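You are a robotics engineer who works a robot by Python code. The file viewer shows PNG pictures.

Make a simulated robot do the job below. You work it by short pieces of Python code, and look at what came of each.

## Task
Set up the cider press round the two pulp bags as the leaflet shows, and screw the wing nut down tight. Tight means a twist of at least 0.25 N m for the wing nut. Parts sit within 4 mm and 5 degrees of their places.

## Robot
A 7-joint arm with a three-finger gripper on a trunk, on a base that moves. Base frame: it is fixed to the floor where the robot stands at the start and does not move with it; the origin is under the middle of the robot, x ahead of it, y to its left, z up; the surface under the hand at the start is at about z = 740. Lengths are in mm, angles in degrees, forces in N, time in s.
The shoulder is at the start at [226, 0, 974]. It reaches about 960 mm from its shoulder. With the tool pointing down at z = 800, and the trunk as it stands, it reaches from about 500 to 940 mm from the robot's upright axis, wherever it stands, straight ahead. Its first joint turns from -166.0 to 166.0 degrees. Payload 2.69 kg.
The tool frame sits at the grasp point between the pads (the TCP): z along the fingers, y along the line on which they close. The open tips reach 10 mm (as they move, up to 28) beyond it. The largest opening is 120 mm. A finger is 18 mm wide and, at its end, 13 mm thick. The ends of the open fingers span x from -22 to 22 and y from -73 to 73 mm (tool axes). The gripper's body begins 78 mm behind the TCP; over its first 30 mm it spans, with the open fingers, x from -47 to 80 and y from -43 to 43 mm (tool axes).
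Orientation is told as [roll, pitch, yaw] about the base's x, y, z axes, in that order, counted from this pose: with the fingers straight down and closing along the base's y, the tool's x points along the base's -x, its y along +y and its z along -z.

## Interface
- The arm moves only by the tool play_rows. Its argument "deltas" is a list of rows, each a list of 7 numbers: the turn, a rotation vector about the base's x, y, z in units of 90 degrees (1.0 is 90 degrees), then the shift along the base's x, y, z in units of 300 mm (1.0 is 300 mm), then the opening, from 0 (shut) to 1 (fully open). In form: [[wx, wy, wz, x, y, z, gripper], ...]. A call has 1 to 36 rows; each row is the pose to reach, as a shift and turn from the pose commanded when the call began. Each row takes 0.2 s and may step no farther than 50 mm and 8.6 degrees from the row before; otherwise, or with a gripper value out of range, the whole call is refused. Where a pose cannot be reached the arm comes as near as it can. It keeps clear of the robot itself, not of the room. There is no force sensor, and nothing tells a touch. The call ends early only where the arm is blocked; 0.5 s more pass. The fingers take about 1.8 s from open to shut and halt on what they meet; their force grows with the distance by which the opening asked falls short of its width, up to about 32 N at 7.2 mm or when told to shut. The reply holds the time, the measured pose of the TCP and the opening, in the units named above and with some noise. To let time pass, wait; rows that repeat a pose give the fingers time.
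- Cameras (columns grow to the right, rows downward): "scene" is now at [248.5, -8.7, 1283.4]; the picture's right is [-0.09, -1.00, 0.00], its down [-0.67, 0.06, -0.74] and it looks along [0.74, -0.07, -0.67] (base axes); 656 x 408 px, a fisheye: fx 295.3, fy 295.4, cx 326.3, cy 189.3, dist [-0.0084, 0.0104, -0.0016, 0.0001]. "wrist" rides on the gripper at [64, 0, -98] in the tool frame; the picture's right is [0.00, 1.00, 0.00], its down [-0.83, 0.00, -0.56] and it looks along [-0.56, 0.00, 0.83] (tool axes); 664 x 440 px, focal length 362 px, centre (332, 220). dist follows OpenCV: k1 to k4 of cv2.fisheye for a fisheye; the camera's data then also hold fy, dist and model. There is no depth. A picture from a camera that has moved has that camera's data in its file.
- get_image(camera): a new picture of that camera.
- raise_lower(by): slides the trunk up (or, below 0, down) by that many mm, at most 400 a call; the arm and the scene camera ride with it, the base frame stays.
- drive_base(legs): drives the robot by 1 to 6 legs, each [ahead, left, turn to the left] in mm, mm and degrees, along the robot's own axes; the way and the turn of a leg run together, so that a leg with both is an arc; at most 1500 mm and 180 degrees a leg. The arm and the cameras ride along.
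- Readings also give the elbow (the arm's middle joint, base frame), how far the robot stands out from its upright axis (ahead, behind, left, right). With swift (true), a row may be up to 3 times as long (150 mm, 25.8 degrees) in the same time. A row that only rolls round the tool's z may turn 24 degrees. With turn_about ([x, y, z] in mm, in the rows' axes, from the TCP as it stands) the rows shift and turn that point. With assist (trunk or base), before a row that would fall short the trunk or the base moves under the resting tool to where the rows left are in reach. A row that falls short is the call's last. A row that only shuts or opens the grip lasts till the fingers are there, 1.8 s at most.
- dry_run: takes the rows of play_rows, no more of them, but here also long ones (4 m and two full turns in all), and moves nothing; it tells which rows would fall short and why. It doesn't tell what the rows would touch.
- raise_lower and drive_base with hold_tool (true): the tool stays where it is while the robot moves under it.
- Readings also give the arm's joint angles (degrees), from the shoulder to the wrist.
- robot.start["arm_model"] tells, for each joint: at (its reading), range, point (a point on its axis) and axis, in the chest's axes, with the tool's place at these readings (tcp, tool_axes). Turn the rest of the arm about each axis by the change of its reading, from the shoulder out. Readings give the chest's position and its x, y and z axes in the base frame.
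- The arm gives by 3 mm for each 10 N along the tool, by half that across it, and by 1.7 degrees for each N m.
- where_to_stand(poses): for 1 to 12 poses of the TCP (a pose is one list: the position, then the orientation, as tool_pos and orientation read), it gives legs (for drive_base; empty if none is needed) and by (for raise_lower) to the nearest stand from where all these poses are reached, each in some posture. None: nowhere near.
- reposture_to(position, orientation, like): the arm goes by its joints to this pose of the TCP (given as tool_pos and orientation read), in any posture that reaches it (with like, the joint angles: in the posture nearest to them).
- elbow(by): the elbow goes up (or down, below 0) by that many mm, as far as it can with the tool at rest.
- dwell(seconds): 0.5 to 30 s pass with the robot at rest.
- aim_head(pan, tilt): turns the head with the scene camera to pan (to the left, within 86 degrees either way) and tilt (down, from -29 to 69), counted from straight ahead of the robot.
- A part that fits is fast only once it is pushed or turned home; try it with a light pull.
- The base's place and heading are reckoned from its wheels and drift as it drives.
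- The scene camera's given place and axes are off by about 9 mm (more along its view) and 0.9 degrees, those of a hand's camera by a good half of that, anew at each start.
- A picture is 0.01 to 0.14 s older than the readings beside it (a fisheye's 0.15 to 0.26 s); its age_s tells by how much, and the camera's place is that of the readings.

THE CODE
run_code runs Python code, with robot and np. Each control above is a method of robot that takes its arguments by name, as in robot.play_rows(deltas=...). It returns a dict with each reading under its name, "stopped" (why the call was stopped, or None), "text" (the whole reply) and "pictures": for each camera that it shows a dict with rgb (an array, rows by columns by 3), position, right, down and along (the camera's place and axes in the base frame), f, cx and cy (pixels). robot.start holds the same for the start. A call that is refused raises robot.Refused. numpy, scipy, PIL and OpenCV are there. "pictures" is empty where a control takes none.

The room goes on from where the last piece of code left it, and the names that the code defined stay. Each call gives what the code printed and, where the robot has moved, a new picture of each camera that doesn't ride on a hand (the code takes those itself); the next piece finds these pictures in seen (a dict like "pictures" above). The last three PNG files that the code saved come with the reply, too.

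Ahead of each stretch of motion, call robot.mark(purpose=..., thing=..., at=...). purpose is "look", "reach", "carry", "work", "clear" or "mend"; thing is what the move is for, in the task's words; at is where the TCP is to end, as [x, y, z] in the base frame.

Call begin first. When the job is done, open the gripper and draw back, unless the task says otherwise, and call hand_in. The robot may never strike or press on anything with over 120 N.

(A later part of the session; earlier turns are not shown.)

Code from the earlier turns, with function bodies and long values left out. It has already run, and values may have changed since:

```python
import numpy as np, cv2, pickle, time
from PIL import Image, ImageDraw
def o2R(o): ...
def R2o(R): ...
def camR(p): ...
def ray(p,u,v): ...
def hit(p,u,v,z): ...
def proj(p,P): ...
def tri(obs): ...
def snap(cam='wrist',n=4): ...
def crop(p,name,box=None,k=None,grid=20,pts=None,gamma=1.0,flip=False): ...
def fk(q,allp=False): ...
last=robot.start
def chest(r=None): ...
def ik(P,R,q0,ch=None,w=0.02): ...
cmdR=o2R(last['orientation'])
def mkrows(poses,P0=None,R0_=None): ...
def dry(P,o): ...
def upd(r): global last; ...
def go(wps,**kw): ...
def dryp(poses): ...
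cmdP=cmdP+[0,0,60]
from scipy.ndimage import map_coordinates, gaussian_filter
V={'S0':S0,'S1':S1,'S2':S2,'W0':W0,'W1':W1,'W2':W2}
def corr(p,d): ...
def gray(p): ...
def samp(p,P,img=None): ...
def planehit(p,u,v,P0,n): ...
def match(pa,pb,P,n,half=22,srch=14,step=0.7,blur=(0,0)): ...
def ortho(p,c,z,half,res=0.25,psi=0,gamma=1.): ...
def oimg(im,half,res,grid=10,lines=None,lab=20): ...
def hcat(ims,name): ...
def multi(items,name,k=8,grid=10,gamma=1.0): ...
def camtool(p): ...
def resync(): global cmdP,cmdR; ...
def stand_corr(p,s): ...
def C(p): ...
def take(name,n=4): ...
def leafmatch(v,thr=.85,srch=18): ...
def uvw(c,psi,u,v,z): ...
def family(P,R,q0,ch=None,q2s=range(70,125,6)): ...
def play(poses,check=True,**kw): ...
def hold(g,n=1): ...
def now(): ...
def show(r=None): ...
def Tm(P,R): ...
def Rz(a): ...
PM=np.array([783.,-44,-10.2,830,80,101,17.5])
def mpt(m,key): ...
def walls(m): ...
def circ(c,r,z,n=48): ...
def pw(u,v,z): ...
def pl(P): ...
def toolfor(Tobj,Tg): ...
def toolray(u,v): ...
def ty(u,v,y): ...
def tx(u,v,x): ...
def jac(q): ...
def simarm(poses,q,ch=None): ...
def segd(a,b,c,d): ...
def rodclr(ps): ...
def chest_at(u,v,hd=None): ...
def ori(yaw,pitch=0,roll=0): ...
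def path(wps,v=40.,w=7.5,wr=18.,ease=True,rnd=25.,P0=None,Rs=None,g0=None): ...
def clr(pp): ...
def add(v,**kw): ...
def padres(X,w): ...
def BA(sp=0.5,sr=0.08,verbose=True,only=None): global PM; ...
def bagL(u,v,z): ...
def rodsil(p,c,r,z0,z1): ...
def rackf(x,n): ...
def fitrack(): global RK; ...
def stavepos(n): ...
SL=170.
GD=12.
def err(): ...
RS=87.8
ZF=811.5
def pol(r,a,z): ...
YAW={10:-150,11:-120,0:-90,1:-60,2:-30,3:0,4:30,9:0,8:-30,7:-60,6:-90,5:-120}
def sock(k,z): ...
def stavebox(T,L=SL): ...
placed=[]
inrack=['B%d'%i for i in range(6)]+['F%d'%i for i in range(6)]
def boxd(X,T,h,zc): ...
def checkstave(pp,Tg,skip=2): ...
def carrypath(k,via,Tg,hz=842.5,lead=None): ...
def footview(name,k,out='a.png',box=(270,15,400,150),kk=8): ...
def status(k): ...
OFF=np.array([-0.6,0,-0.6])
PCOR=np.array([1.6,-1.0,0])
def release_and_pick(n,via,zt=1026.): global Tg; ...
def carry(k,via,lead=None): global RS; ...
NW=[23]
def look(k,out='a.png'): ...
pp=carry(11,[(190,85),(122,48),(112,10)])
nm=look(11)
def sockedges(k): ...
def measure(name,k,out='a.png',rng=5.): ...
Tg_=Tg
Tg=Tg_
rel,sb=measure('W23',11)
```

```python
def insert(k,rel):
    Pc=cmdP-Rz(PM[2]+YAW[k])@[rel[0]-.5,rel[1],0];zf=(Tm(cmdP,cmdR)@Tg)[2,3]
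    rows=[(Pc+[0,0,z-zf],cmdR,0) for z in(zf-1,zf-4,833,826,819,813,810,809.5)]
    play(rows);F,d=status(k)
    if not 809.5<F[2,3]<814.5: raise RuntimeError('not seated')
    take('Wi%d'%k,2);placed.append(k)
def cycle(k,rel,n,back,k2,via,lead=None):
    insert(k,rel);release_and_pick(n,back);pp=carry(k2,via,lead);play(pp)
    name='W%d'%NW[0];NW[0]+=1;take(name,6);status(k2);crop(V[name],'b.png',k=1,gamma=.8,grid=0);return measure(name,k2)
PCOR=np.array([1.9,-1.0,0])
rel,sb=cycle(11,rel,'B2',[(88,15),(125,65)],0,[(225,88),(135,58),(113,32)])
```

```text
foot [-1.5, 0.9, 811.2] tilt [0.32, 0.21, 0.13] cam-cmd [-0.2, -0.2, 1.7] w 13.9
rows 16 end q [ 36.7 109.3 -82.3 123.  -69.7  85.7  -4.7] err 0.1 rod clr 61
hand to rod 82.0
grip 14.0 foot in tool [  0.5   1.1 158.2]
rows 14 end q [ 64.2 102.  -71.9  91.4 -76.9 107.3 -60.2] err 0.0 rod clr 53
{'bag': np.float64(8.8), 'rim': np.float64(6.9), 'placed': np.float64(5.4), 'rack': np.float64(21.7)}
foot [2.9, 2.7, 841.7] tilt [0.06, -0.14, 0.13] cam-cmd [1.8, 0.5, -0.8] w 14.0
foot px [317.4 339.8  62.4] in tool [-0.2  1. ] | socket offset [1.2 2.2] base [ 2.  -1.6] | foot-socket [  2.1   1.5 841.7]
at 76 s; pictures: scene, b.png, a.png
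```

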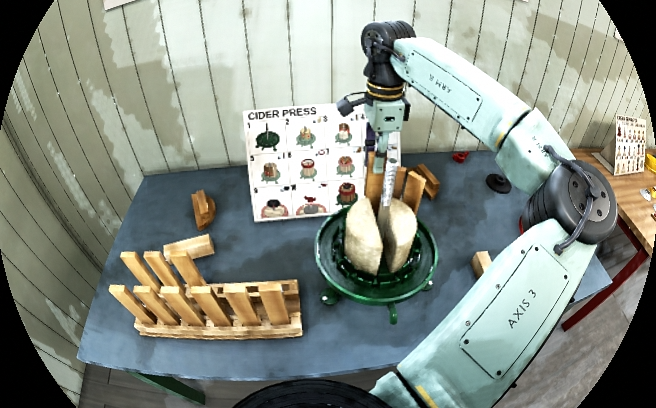

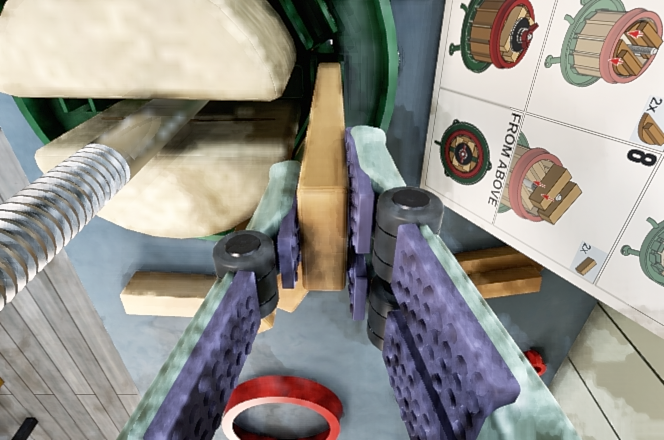

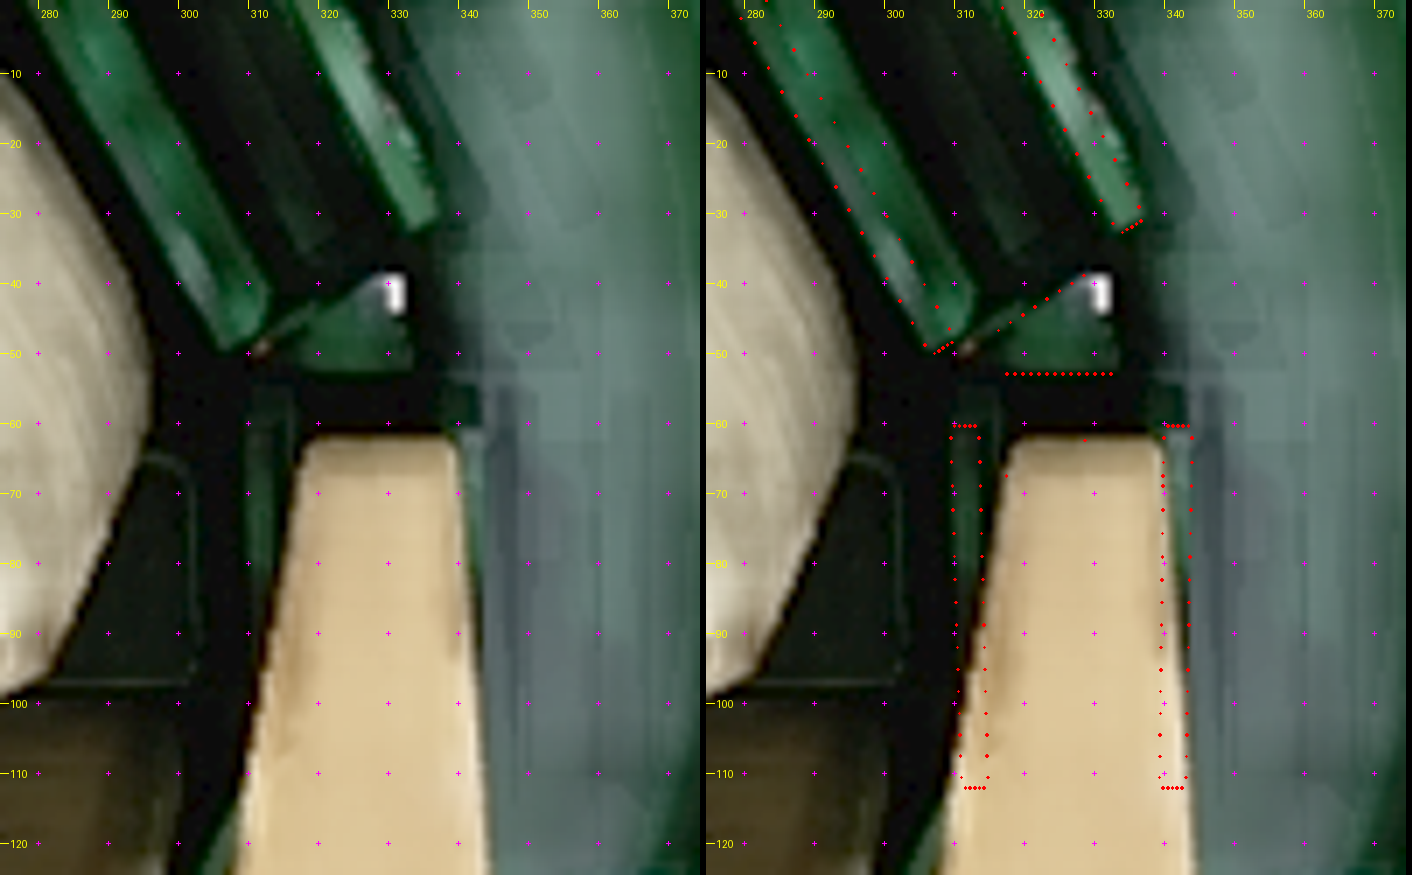

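```python
SCOR=np.array([-1.1,-0.9,0])
def carry(k,via,lead=None):
    robot.mark(purpose='carry',thing='stave',at=toolfor(sock(k,ZF),Tg)[0].tolist())
    pp=carrypath(k,via,Tg,lead=lead);n=len(pp);cor=PCOR+Rz(PM[2]+YAW[k])@SCOR
    pp=[(p+cor*min(1,max(0,(i-2)/(n-5))),R,g) for i,(p,R,g) in enumerate(pp)]
    clr(pp);checkstave(pp,Tg);return pp
rel,sb=cycle(0,rel,'B3',[(110,50)],1,[(270,90),(150,68),(115,55)])
```

```text
foot [-0.3, 1.4, 812.0] tilt [0.19, -0.21, 0.15] cam-cmd [0.1, 0.4, 2.5] w 14.0
rows 16 end q [ 26.6 115.8 -87.9 117.5 -65.9  80.1  -2.3] err 0.1 rod clr 81
hand to rod 87.0
grip 14.3 foot in tool [  0.2  -1.6 157.8]
rows 14 end q [ 60.9  97.2 -66.2  97.1 -79.1 112.4 -81.5] err 0.0 rod clr 32
{'bag': np.float64(7.3), 'rim': np.float64(6.9), 'placed': np.float64(4.8), 'rack': np.float64(21.8)}
foot [0.4, -0.4, 842.1] tilt [-0.04, -0.11, -0.08] cam-cmd [-0.4, -0.8, -0.4] w 14.0
foot px [315.6 338.3  63.2] in tool [-0.7 -0.2] | socket offset [1.  0.8] base [ 1.1 -0.7] | foot-socket [  0.2  -1.4 842.1]
at 87 s; pictures: scene, b.png, a.png
```

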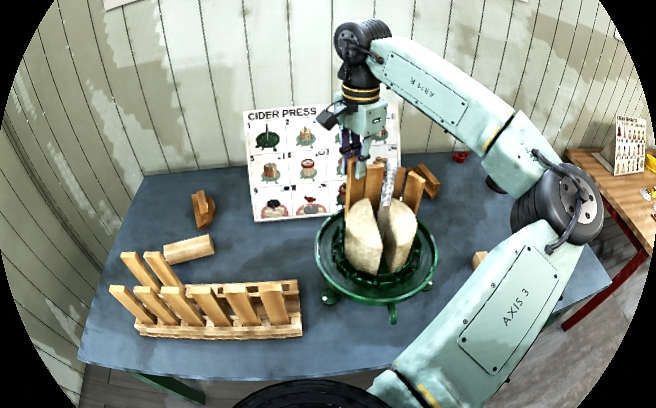

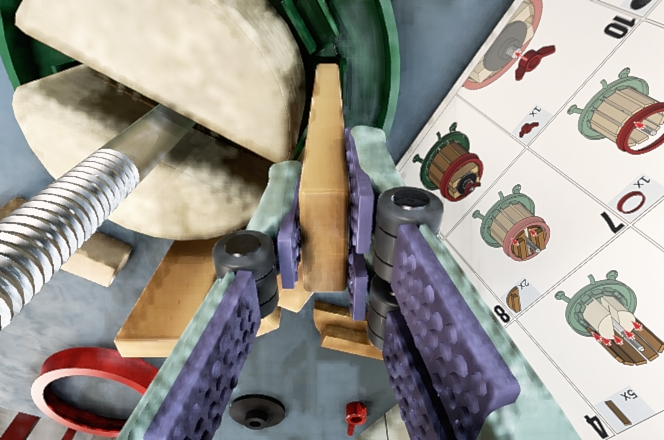

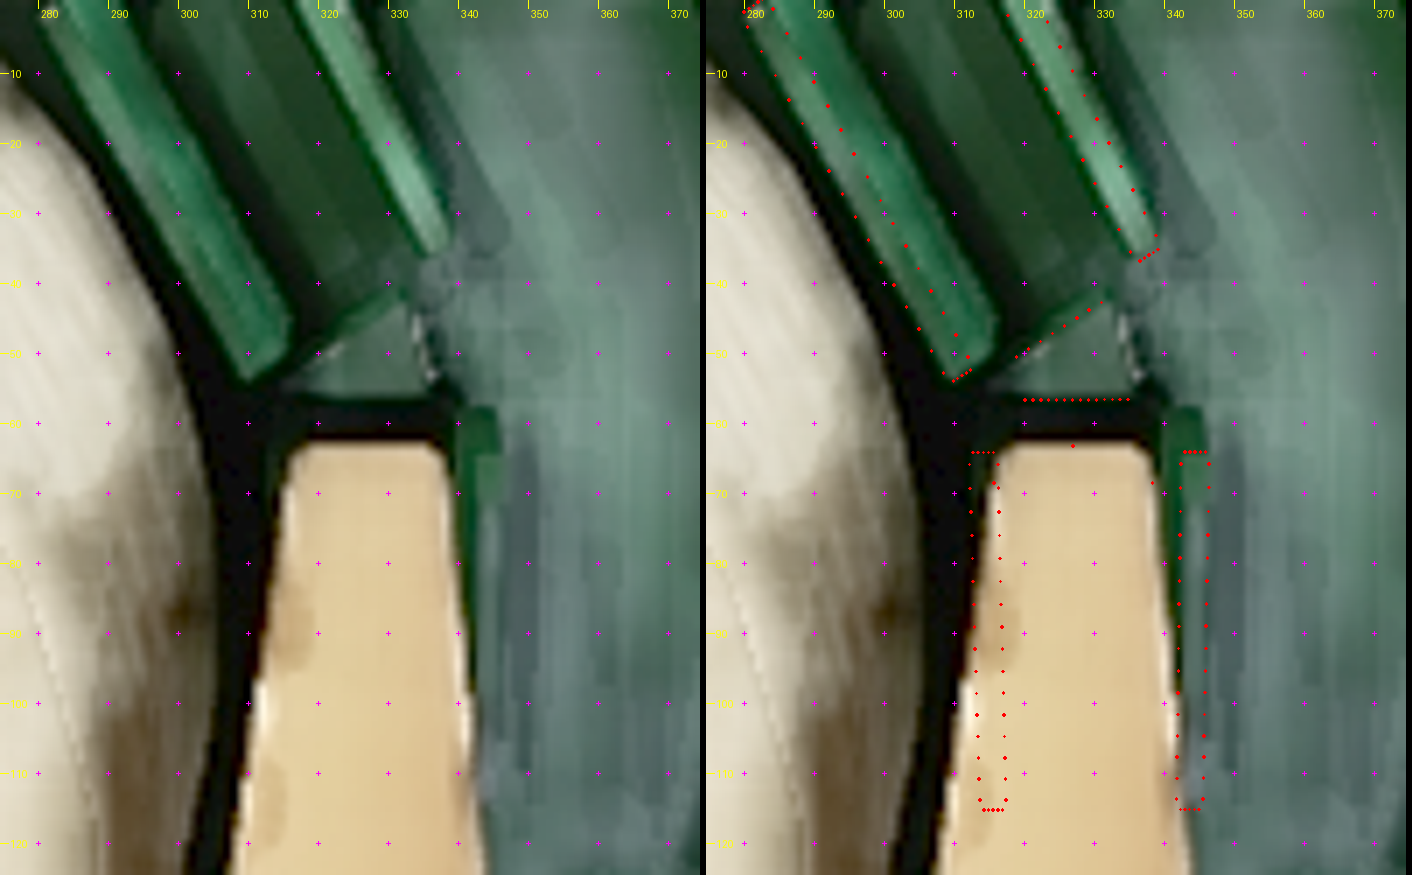

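```python
def clr(pp,lim=20):
    o=simarm(pp,last['joint angles']);d=[rodclr(x[2]) for x in o];i=int(np.argmin(d))
    print('rows',len(pp),'end q',o[-1][0],'err %.1f'%max(x[1] for x in o),'rod clr %.0f'%d[i],'elbow',pl(o[i][2][3]))
    if d[i]<lim: raise RuntimeError('arm near the screw')
SCOR=np.array([-.8,-0.4,0]);PCOR=np.array([1.6,-1.0,0])
print(last['joint angles'])
insert(1,rel);release_and_pick('B4',[(130,72)]);print(last['joint angles'])
pp=carry(2,[(330,92),(170,82),(118,76)])
```

```text
[63.7, 104.6, -72.9, 97.4, -73.0, 104.5, -83.0]
foot [0.9, 2.3, 811.7] tilt [0.04, -0.18, -0.08] cam-cmd [-0.4, 0.2, 2.2] w 14.0
rows 16 end q [ 15.7 119.8 -94.  110.3 -62.8  76.8  -1.2] err 0.1 rod clr 78 elbow [-227.9 -133.8 1146.2]
hand to rod 90.0
grip 14.1 foot in tool [  1.5   0.4 157.9]
[15.7, 108.1, -85.8, 110.4, -71.6, 87.7, 3.6]
rows 15 end q [  61.2   95.4  -63.4  105.   -76.9  113.9 -103.5] err 0.0 rod clr 52 elbow [ -90.    24.8 1164.4]
{'bag': np.float64(6.7), 'rim': np.float64(6.8), 'placed': np.float64(4.1), 'rack': np.float64(21.2)}
at 95 s; pictures: scene
```

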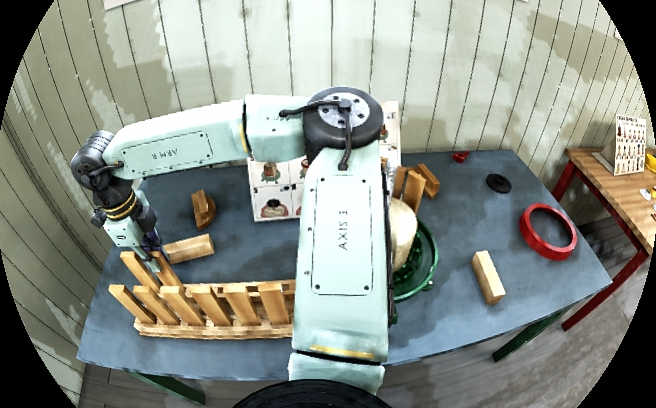

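```python
def arrive(k2,pp):
    play(pp);name='W%d'%NW[0];NW[0]+=1;take(name,6);status(k2);crop(V[name],'b.png',k=1,gamma=.8,grid=0);return measure(name,k2)
pp=carry(2,[(330,92),(175,78),(122,69)])
rel,sb=arrive(2,pp)
```

```text
rows 15 end q [  60.9   94.9  -63.   105.   -77.3  114.5 -103.4] err 0.0 rod clr 52 elbow [ -89.9   25.  1164.4]
{'bag': np.float64(6.7), 'rim': np.float64(6.8), 'placed': np.float64(4.1), 'rack': np.float64(21.2)}
foot [0.7, -0.9, 842.3] tilt [-0.01, 0.01, -0.03] cam-cmd [-0.3, -0.7, -0.2] w 14.1
foot px [317.3 339.9  60.2] in tool [1.2 1. ] | socket offset [1.  0.6] base [ 1.2 -0.2] | foot-socket [ -0.7  -0.5 842.3]
at 98 s; pictures: scene, b.png, a.png
```

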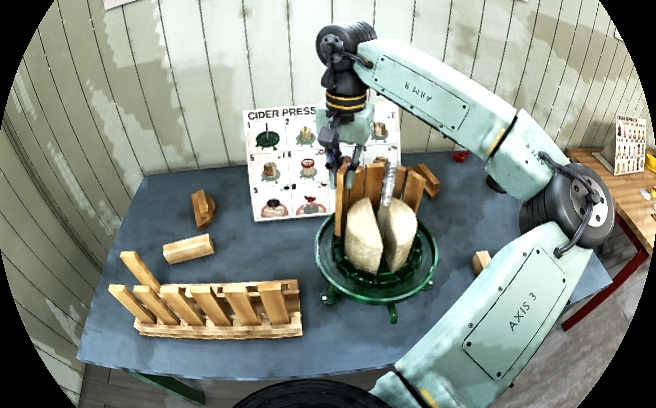

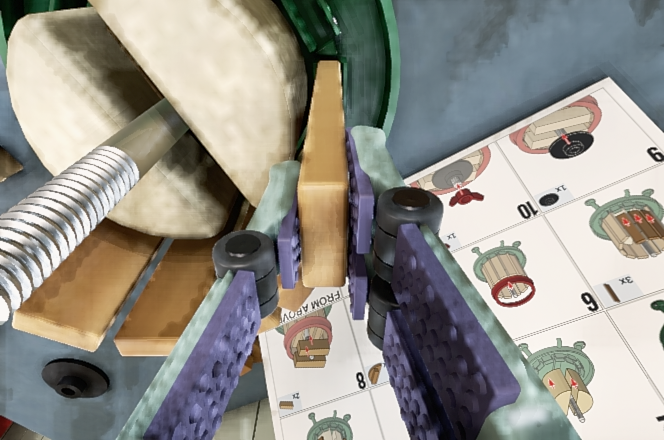

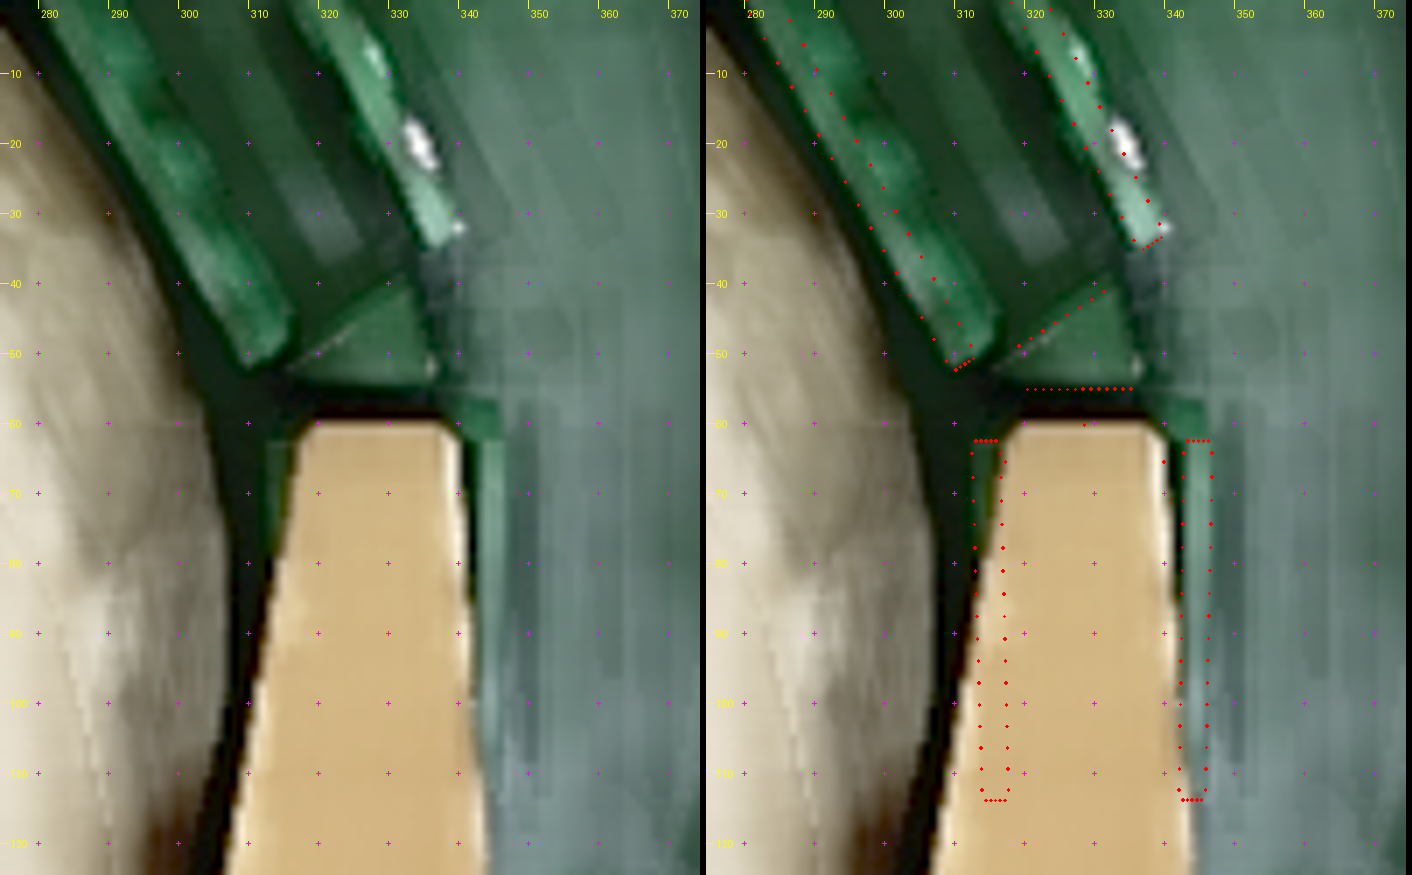

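```python
import inspect
GX=[0.]
def release_and_pick(n,via,zt=1026.,gx=0.):
    global Tg
    P0=cmdP+[0,0,3.0]
    robot.mark(purpose='clear',thing='stave',at=[*cmdP[:2].tolist(),zt])
    RG=o2R([0,0,RK[2]-90]);G=stavepos(n)-[0,0,GD]-OFF+RG[:,0]*gx
    y0=R2o(cmdR)[2]-PM[2];y0=(y0+180)%360-180;y1=RK[2]-90-PM[2]
    pts=[np.r_[cmdP[:2],zt]]+[pol(r,a,zt+4) for r,a in via]
    dl=G[:2]-pts[-1][:2];Ld=np.linalg.norm(dl);pts+=[np.r_[G[:2]-dl/Ld*min(25,Ld*.3),985],G+[0,0,48]]
    d=np.r_[0,np.cumsum([np.linalg.norm(b-a) for a,b in zip(pts[:-1],pts[1:])])];d=np.clip(d/d[-2],0,1)
    wps=[(pts[0],None,.3,30)]+[(p,ori(y0+(y1-y0)*t),.3) for p,t in zip(pts[1:-1],d[1:-1])]+[(pts[-1],RG,.3,35),(G,RG,.3,25)]
    pp=path(wps,v=44,rnd=14,P0=P0,g0=.3);clr(pp)
    print('hand to rod',min(np.hypot(*(p[0][:2]-PM[:2])) for p in pp).round())
    t=dryp(pp)
    if 'every row' not in t: raise RuntimeError(t)
    play([(P0,cmdR,.3)]*3+pp[:2])
    robot.mark(purpose='reach',thing='stave',at=G.tolist())
    play(pp[2:]+[(G,RG,0.)])
    inrack.remove(n)
    Tst=Tm(stavepos(n)-[0,0,SL],Rz(RK[2]-90));P,R=now()
    t=(np.linalg.inv(Tm(P,R))@Tst)[:3,3];print('grip',last['width'],'foot in tool',t)
    if abs(last['width']-14)>1.5: raise RuntimeError('grip')
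    Tg=Tm([(t[0]+gx)*.5-gx,0,157.5],np.diag([-1.,1,-1]))
SCOR=np.array([-.3,-0.4,0]);PCOR=np.array([1.3,-0.6,0])
insert(2,rel);release_and_pick('F0',[(135,90)],gx=3.)
pp=carry(9,[(165,135),(114,175),(112,210),(114,245)]);print(dryp(pp))
```

```text
foot [1.4, -0.1, 811.9] tilt [0.05, -0.17, -0.05] cam-cmd [-1.4, -0.6, 2.4] w 14.1
rows 14 end q [ 67.9 122.4 -75.  142.9 -58.6  72.8 -17. ] err 0.0 rod clr 77 elbow [-230.8 -140.5 1133.3]
hand to rod 88.0
grip 14.4 foot in tool [ -3.4   1.8 157.4]
rows 16 end q [  81.    96.   -64.7  101.5  -78.2  113.3 -157. ] err 0.0 rod clr 128 elbow [-317.5 -184.7 1086.3]
{'bag': np.float64(7.6), 'rim': np.float64(6.9), 'placed': np.float64(4.4), 'rack': np.float64(22.2)}
every row is in reach
at 105 s; pictures: scene
```

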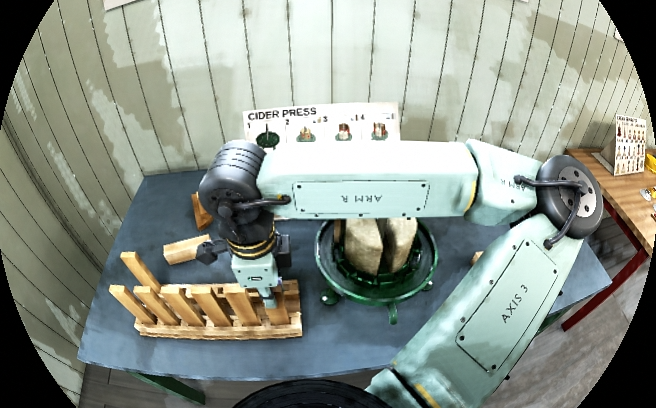

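```python
rel,sb=arrive(9,pp)
```

```text
foot [-1.1, -2.5, 841.9] tilt [-0.09, 0.13, 0.04] cam-cmd [-1.9, -1.4, -0.6] w 14.1
foot px [319.1 341.2  67.1] in tool [-3.  2.] | socket offset [ 0.6 -1.8] base [ 0.3 -1.9] | foot-socket [ -1.9   1.4 841.9]
at 109 s; pictures: scene, b.png, a.png
```

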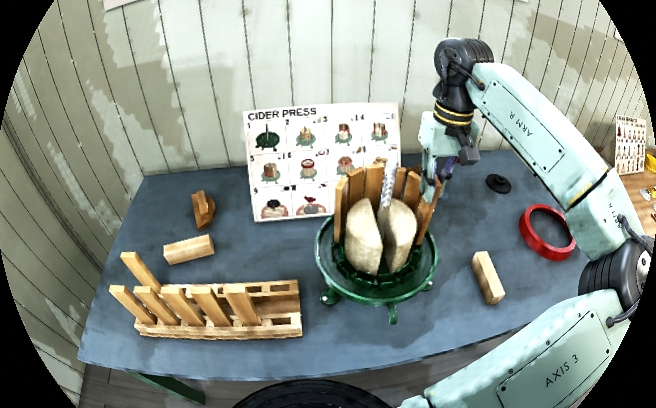

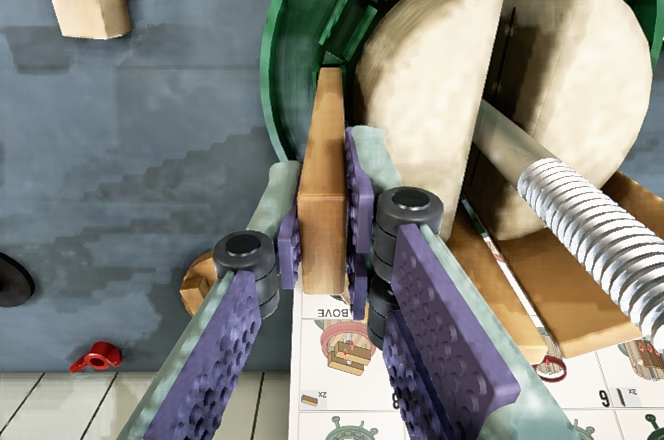

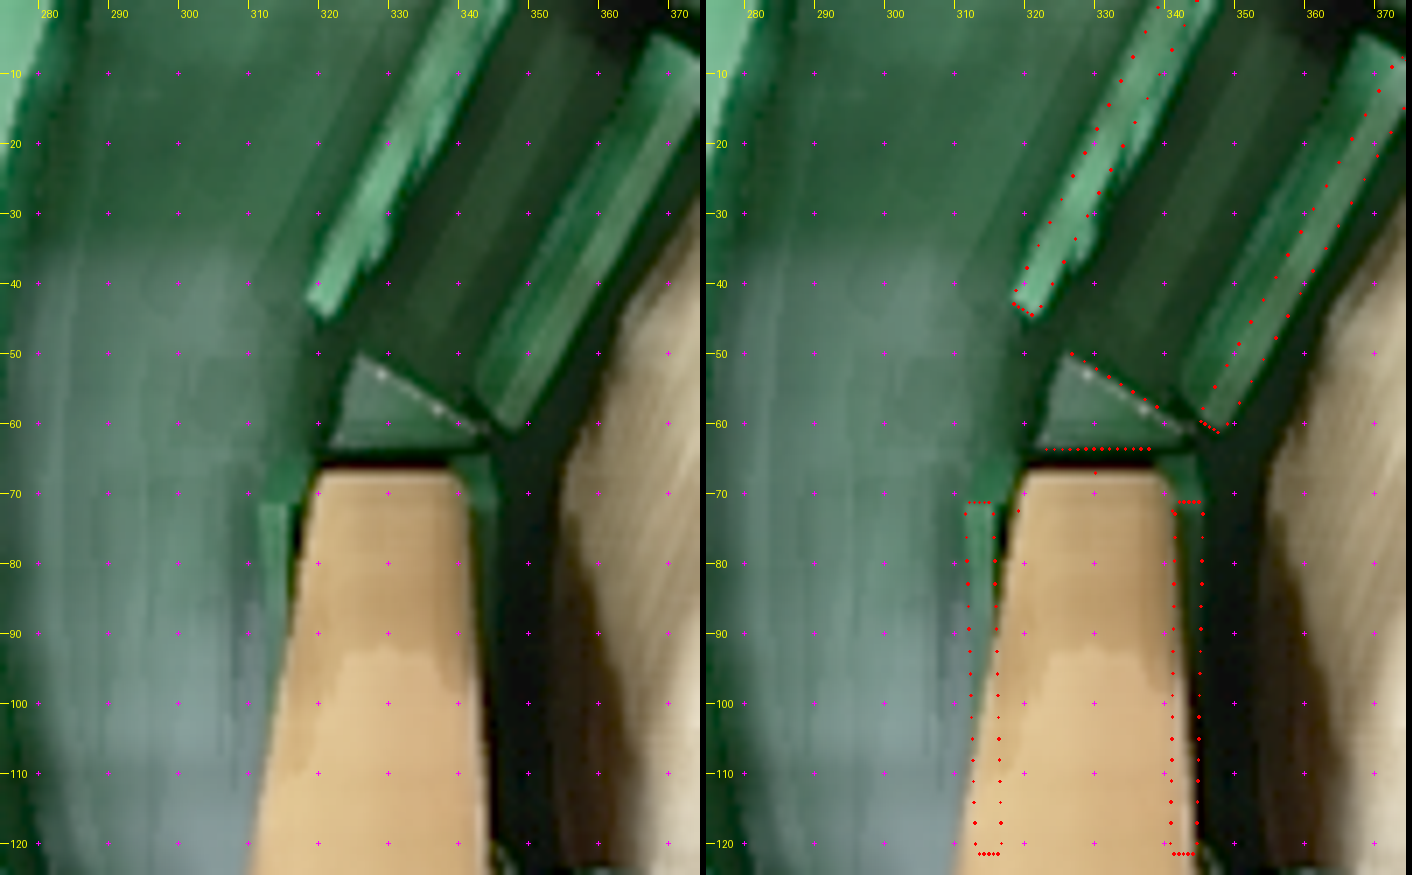

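```python
def cycle(k,rel,n,back,k2,via,gx=0.,lead=None):
    insert(k,rel);release_and_pick(n,back,gx=gx);pp=carry(k2,via,lead);return arrive(k2,pp)
SCOR=np.array([0,-0.6,0]);PCOR=np.array([1.3,-0.8,0])
rel,sb=cycle(9,rel,'F1',[(95,225),(105,175),(170,130)],8,[(190,128),(118,165),(112,195),(114,222)],gx=3.)
```

```text
foot [3.7, -2.0, 814.0] tilt [-0.22, -0.02, -0.09] cam-cmd [0.1, 0.7, 4.5] w 14.1
rows 18 end q [ 53.6 122.1 -77.6 139.9 -59.7  73.2  -6.2] err 0.0 rod clr 120 elbow [-337.7 -179.8 1126.8]
hand to rod 86.0
grip 13.8 foot in tool [ -3.3  -0.9 156.9]
rows 15 end q [  86.8   95.8  -62.9  109.9  -74.3  113.1 -123.5] err 0.0 rod clr 105 elbow [-155.   -78.2 1149.3]
{'bag': np.float64(7.2), 'rim': np.float64(6.8), 'placed': np.float64(3.8), 'rack': np.float64(22.1)}
foot [1.8, -0.7, 842.8] tilt [0.27, 0.01, 0.13] cam-cmd [0.3, -1.0, 0.3] w 13.8
foot px [316.7 337.8  68. ] in tool [-3.6 -0. ] | socket offset [2.4 0. ] base [ 1.8 -1.5] | foot-socket [ -0.2  -0.7 842.8]
at 120 s; pictures: scene, b.png, a.png
```

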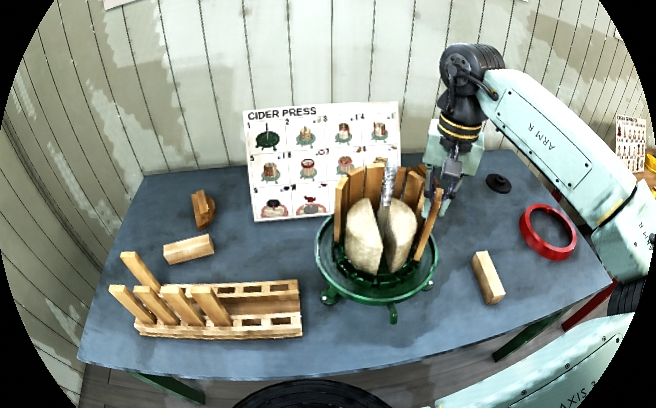

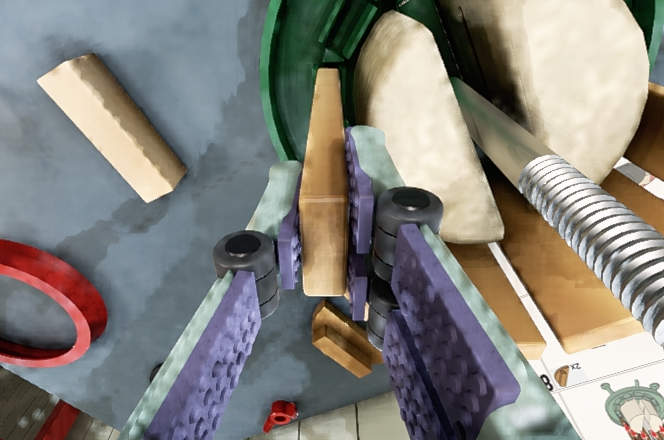

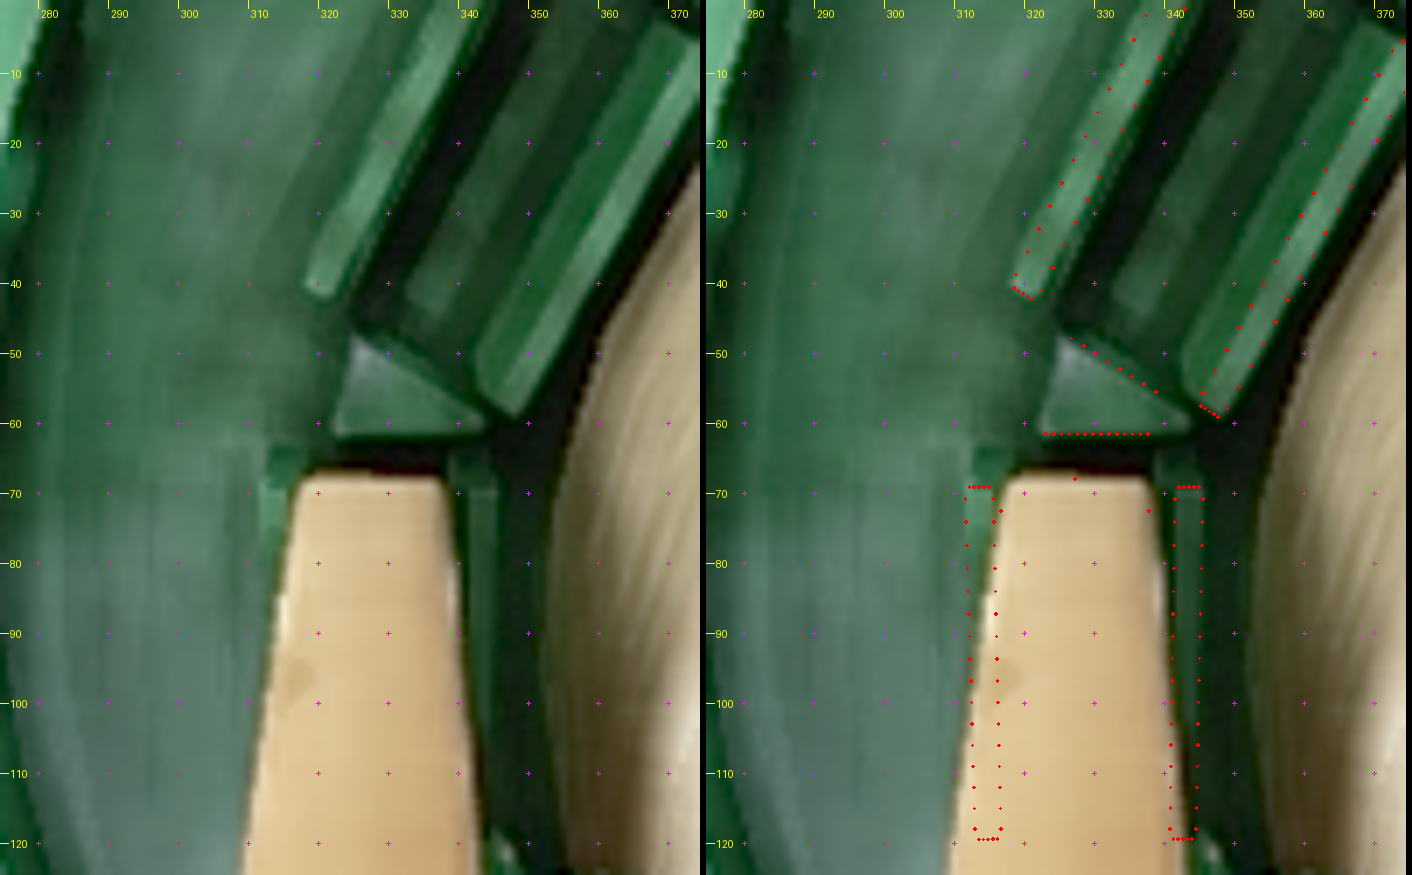

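```python
insert(8,rel);release_and_pick('B5',[(95,195),(130,140)]);print(last['joint angles'])
pp=carry(3,[(380,92),(200,93),(125,96)])
```

```text
foot [2.2, 0.7, 813.4] tilt [0.2, -0.11, 0.13] cam-cmd [-0.3, -0.1, 3.9] w 13.8
rows 20 end q [  5.1 118.  -96.7 101.8 -63.4  78.6   0.8] err 0.1 rod clr 121 elbow [-382.6 -179.5 1144.7]
hand to rod 84.0
grip 14.0 foot in tool [  0.8   1.1 158. ]
[5.6, 106.8, -87.3, 102.0, -73.0, 89.1, 5.4]
rows 16 end q [  64.4   94.2  -60.9  113.3  -73.4  114.6 -127.7] err 0.0 rod clr 34 elbow [ -98.7  -12.4 1132.6]
{'bag': np.float64(5.6), 'rim': np.float64(6.9), 'placed': np.float64(3.5), 'rack': np.float64(66.2)}
at 128 s; pictures: scene
```

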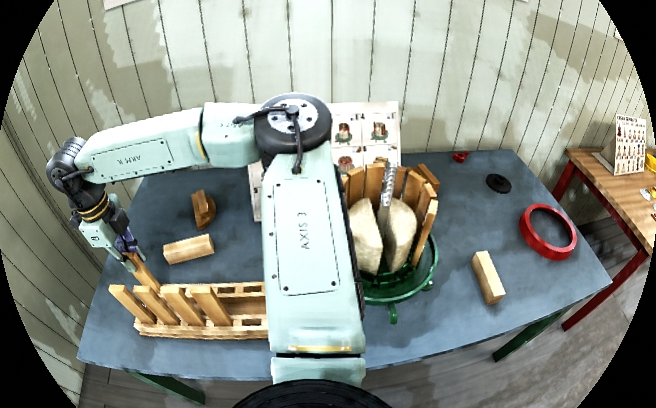

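```python
SCOR=np.array([-.3,0,0]);PCOR=np.array([1.2,-0.4,0])
pp=carry(3,[(380,92),(200,93),(125,96)]);rel,sb=arrive(3,pp)
```

```text
rows 16 end q [  64.4   94.2  -60.9  113.4  -73.3  114.6 -127.5] err 0.0 rod clr 34 elbow [ -98.6  -12.1 1132.7]
{'bag': np.float64(6.6), 'rim': np.float64(6.9), 'placed': np.float64(4.2), 'rack': np.float64(66.2)}
foot [-1.0, -1.7, 841.7] tilt [0.19, -0.01, -0.19] cam-cmd [-2.0, -2.1, -0.8] w 14.0
foot px [319.4 340.5  63.2] in tool [-0.6  1.9] | socket offset [ 0.2 -1.4] base [-0.  -1.4] | foot-socket [ -0.2   1.5 841.7]
at 131 s; pictures: scene, b.png, a.png
```

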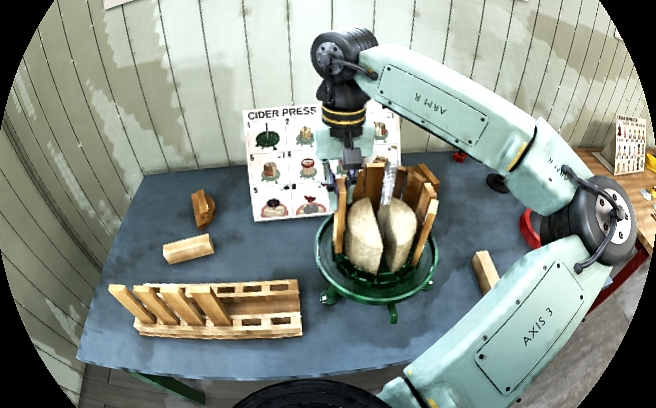

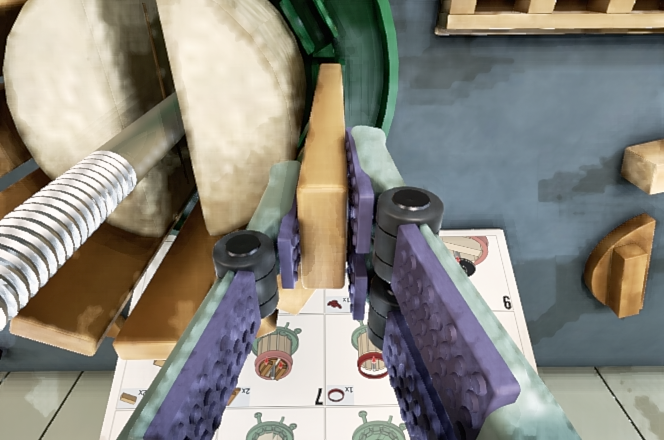

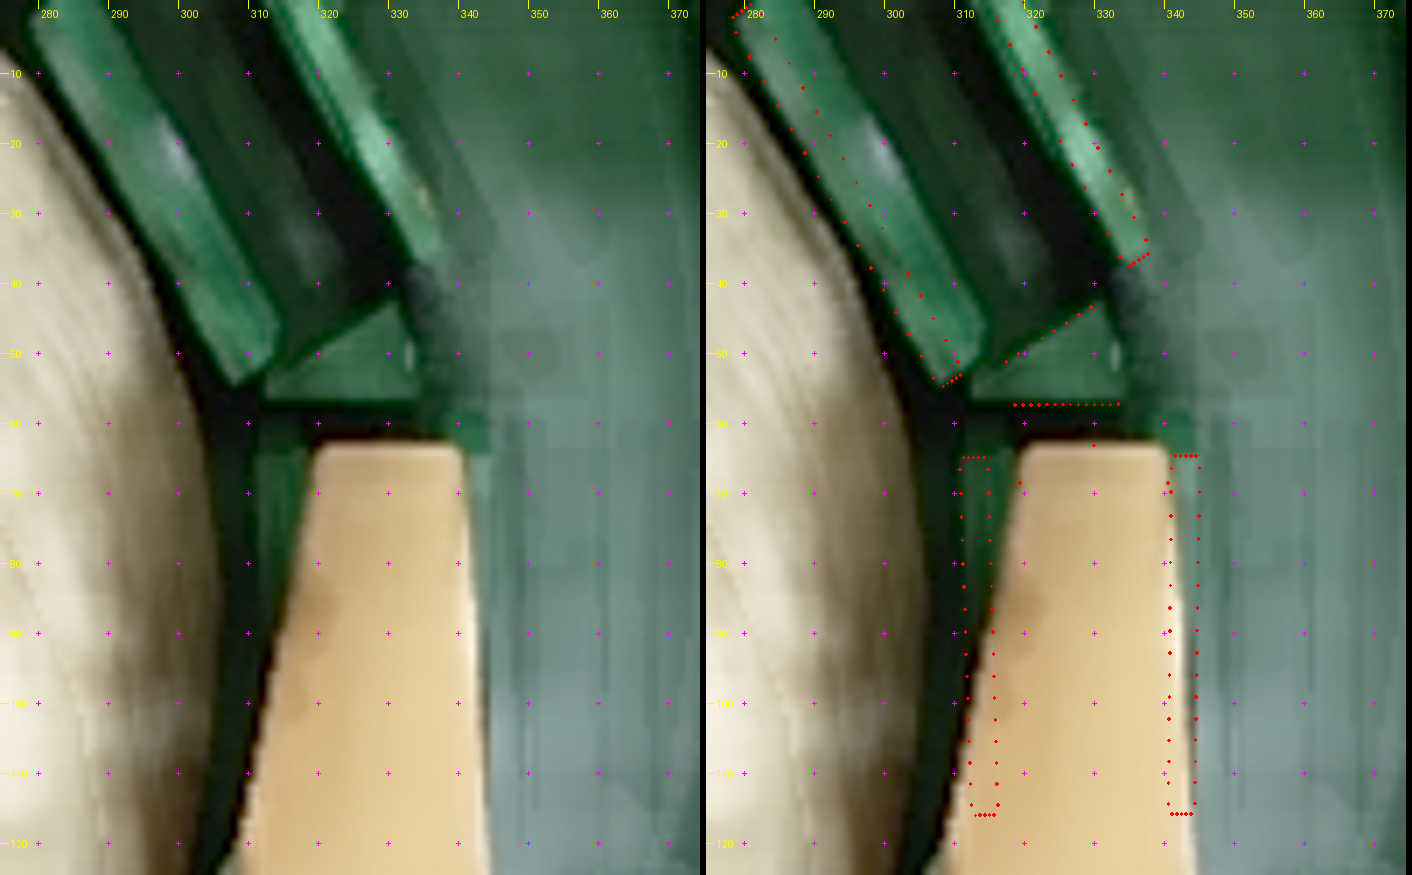

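```python
SCOR=np.array([0,-.4,0])
rel,sb=cycle(3,rel,'F2',[(140,100)],4,[(250,115),(170,120),(122,124)])
```

```text
foot [1.1, -2.4, 812.7] tilt [0.13, -0.12, -0.1] cam-cmd [-0.9, -1.0, 3.2] w 14.0
rows 18 end q [ 40.6 122.1 -81.1 135.1 -60.7  73.5   1.3] err 0.0 rod clr 95 elbow [-260.9 -150.6 1144.3]
hand to rod 86.0
grip 14.0 foot in tool [  0.2  -0.6 157.8]
rows 19 end q [  70.5   93.5  -58.6  120.5  -69.5  114.6 -155.8] err 0.0 rod clr 53 elbow [-109.4  -21.5 1147.5]
{'bag': np.float64(5.6), 'rim': np.float64(6.9), 'placed': np.float64(4.0), 'rack': np.float64(21.8)}
foot [0.0, -2.2, 841.2] tilt [-0.09, -0.01, 0.01] cam-cmd [-1.0, -0.7, -1.3] w 14.0
foot px [316.5 338.9  62.6] in tool [-0.2  0.3] | socket offset [ 1.  -1.2] base [ 1.4 -0.8] | foot-socket [ -0.6  -0.6 841.2]
at 143 s; pictures: scene, b.png, a.png
```

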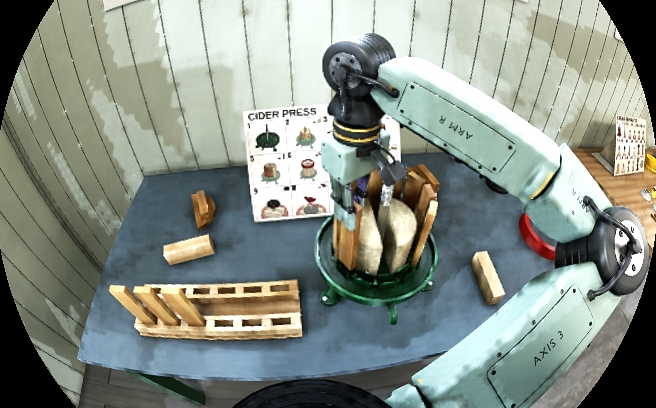

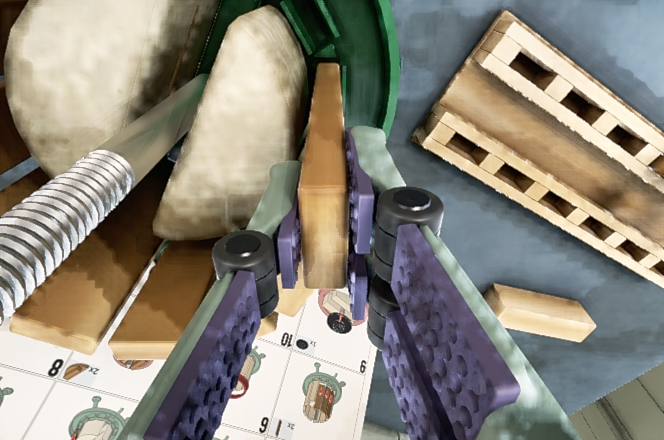

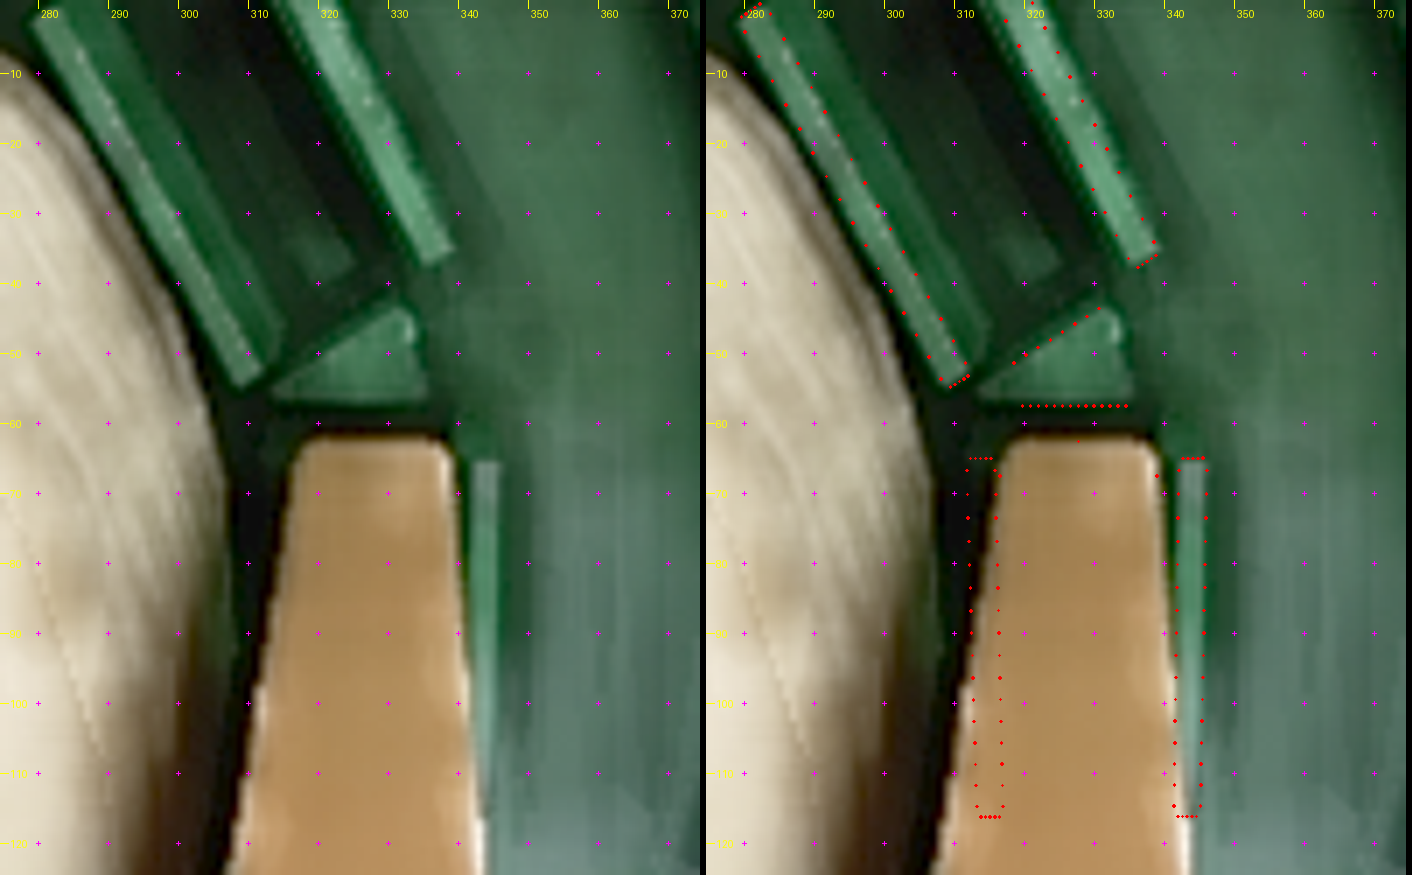

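```python
print(NW,[v for v in V if v[0]=='W'][-22:])
pc=PM[:2]+np.array([1.4,-1.0])
def dshape(s,R=72,f=13):
    a=np.arccos(f/R);t=np.linspace(-a,a,30);return np.r_[np.c_[R*np.sin(t),s*R*np.cos(t)],[[R*np.sin(-a),s*f]]]
hcat([oimg(ortho(C(v),pc,914,85,.34,PM[2]),85,.34,lines=[dshape(1),dshape(-1),circ([0,0],10,0)]) for v in('W27','W29','W24')],'a.png')
hcat([oimg(ortho(C(v),pc,914,85,.34,PM[2]),85,.34,lines=[dshape(1),dshape(-1),circ([0,0],10,0)]) for v in('W20','W28','W30')],'b.png')
```

```text
[31] ['W16', 'W17', 'W18', 'W19', 'W20', 'W21', 'W22', 'W23', 'Wi11', 'W24', 'Wi0', 'W25', 'Wi1', 'W26', 'Wi2', 'W27', 'Wi9', 'W28', 'Wi8', 'W29', 'Wi3', 'W30']
at 143 s; pictures: a.png, b.png
```

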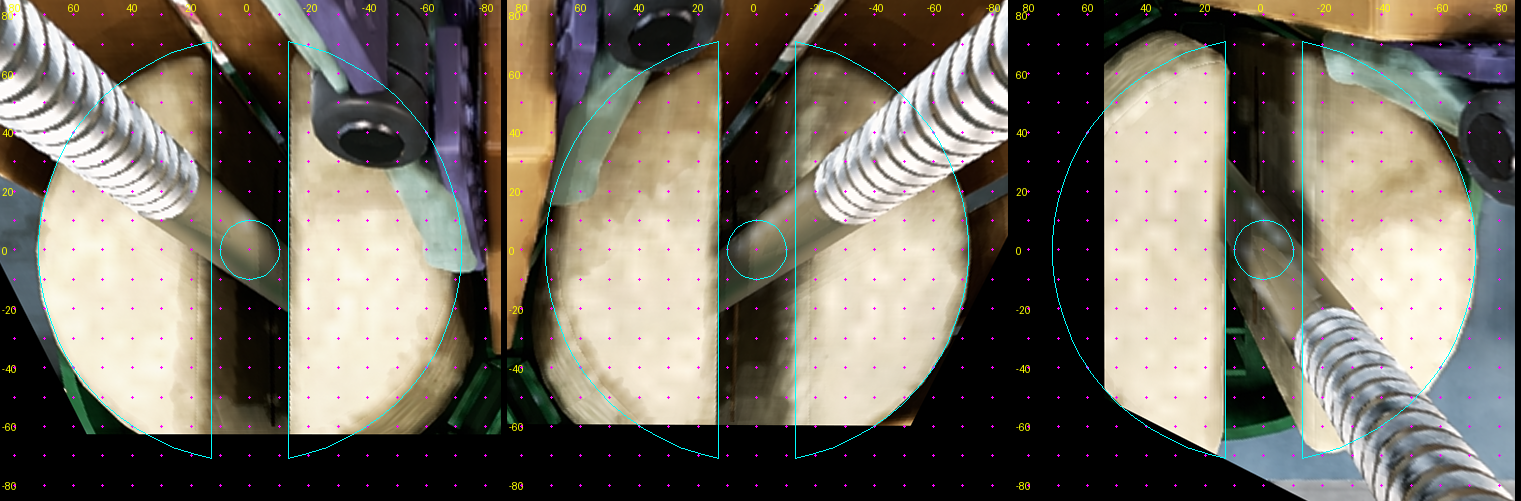

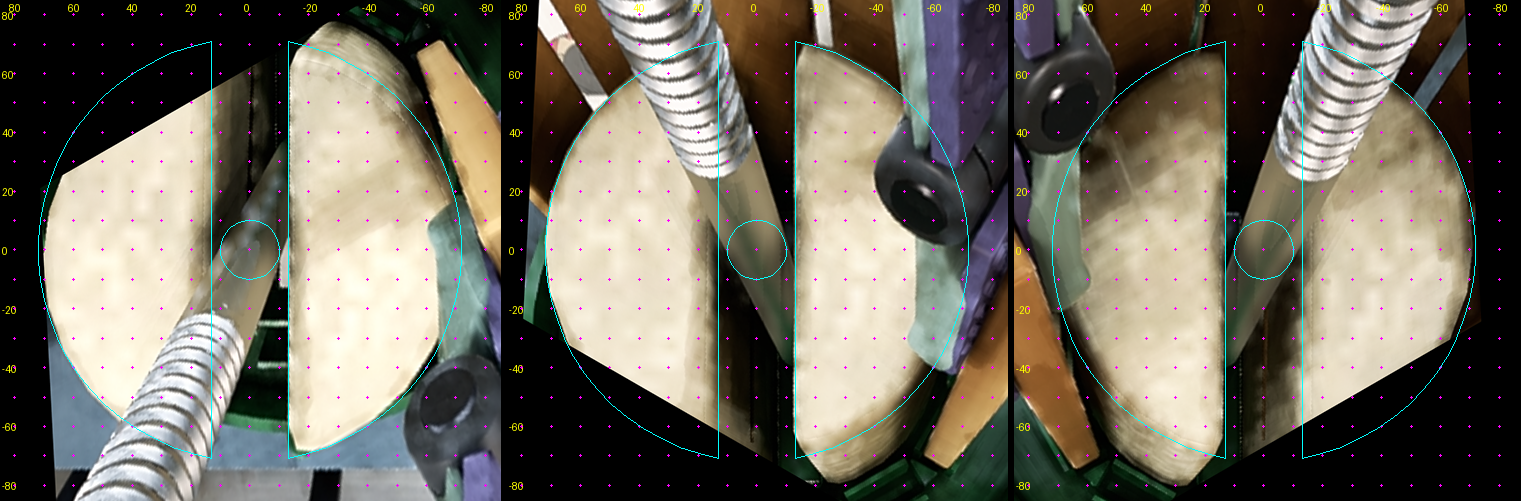

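```python
SCOR=np.array([0,-.3,0]);PCOR=np.array([1.4,-0.8,0])
rel,sb=cycle(4,rel,'F3',[(150,120)],7,[(290,115),(180,140),(125,172),(114,195)],gx=3.)
```

```text
foot [0.9, -0.3, 813.4] tilt [-0.13, 0.05, 0.05] cam-cmd [-1.1, 0.7, 3.9] w 14.0
rows 21 end q [ 27.  120.6 -84.5 128.6 -62.3  75.3   8. ] err 0.0 rod clr 109 elbow [-292.3 -167.6 1128.5]
hand to rod 87.0
grip 14.1 foot in tool [ -4.5   1.  158.9]
rows 16 end q [ 89.   95.7 -60.8 117.8 -70.1 112.6 -87.1] err 0.0 rod clr 39 elbow [ -78.2   44.6 1150.3]
{'bag': np.float64(6.1), 'rim': np.float64(6.9), 'placed': np.float64(3.8), 'rack': np.float64(22.7)}
foot [2.5, -0.9, 841.4] tilt [0.2, -0.05, 0.06] cam-cmd [1.1, -2.2, -1.1] w 14.1
foot px [316.5 339.1  68.4] in tool [-3.8  0.4] | socket offset [ 2.  -0.2] base [ 0.5 -1.9] | foot-socket [  0.6  -0.3 841.4]
at 155 s; pictures: scene, b.png, a.png
```

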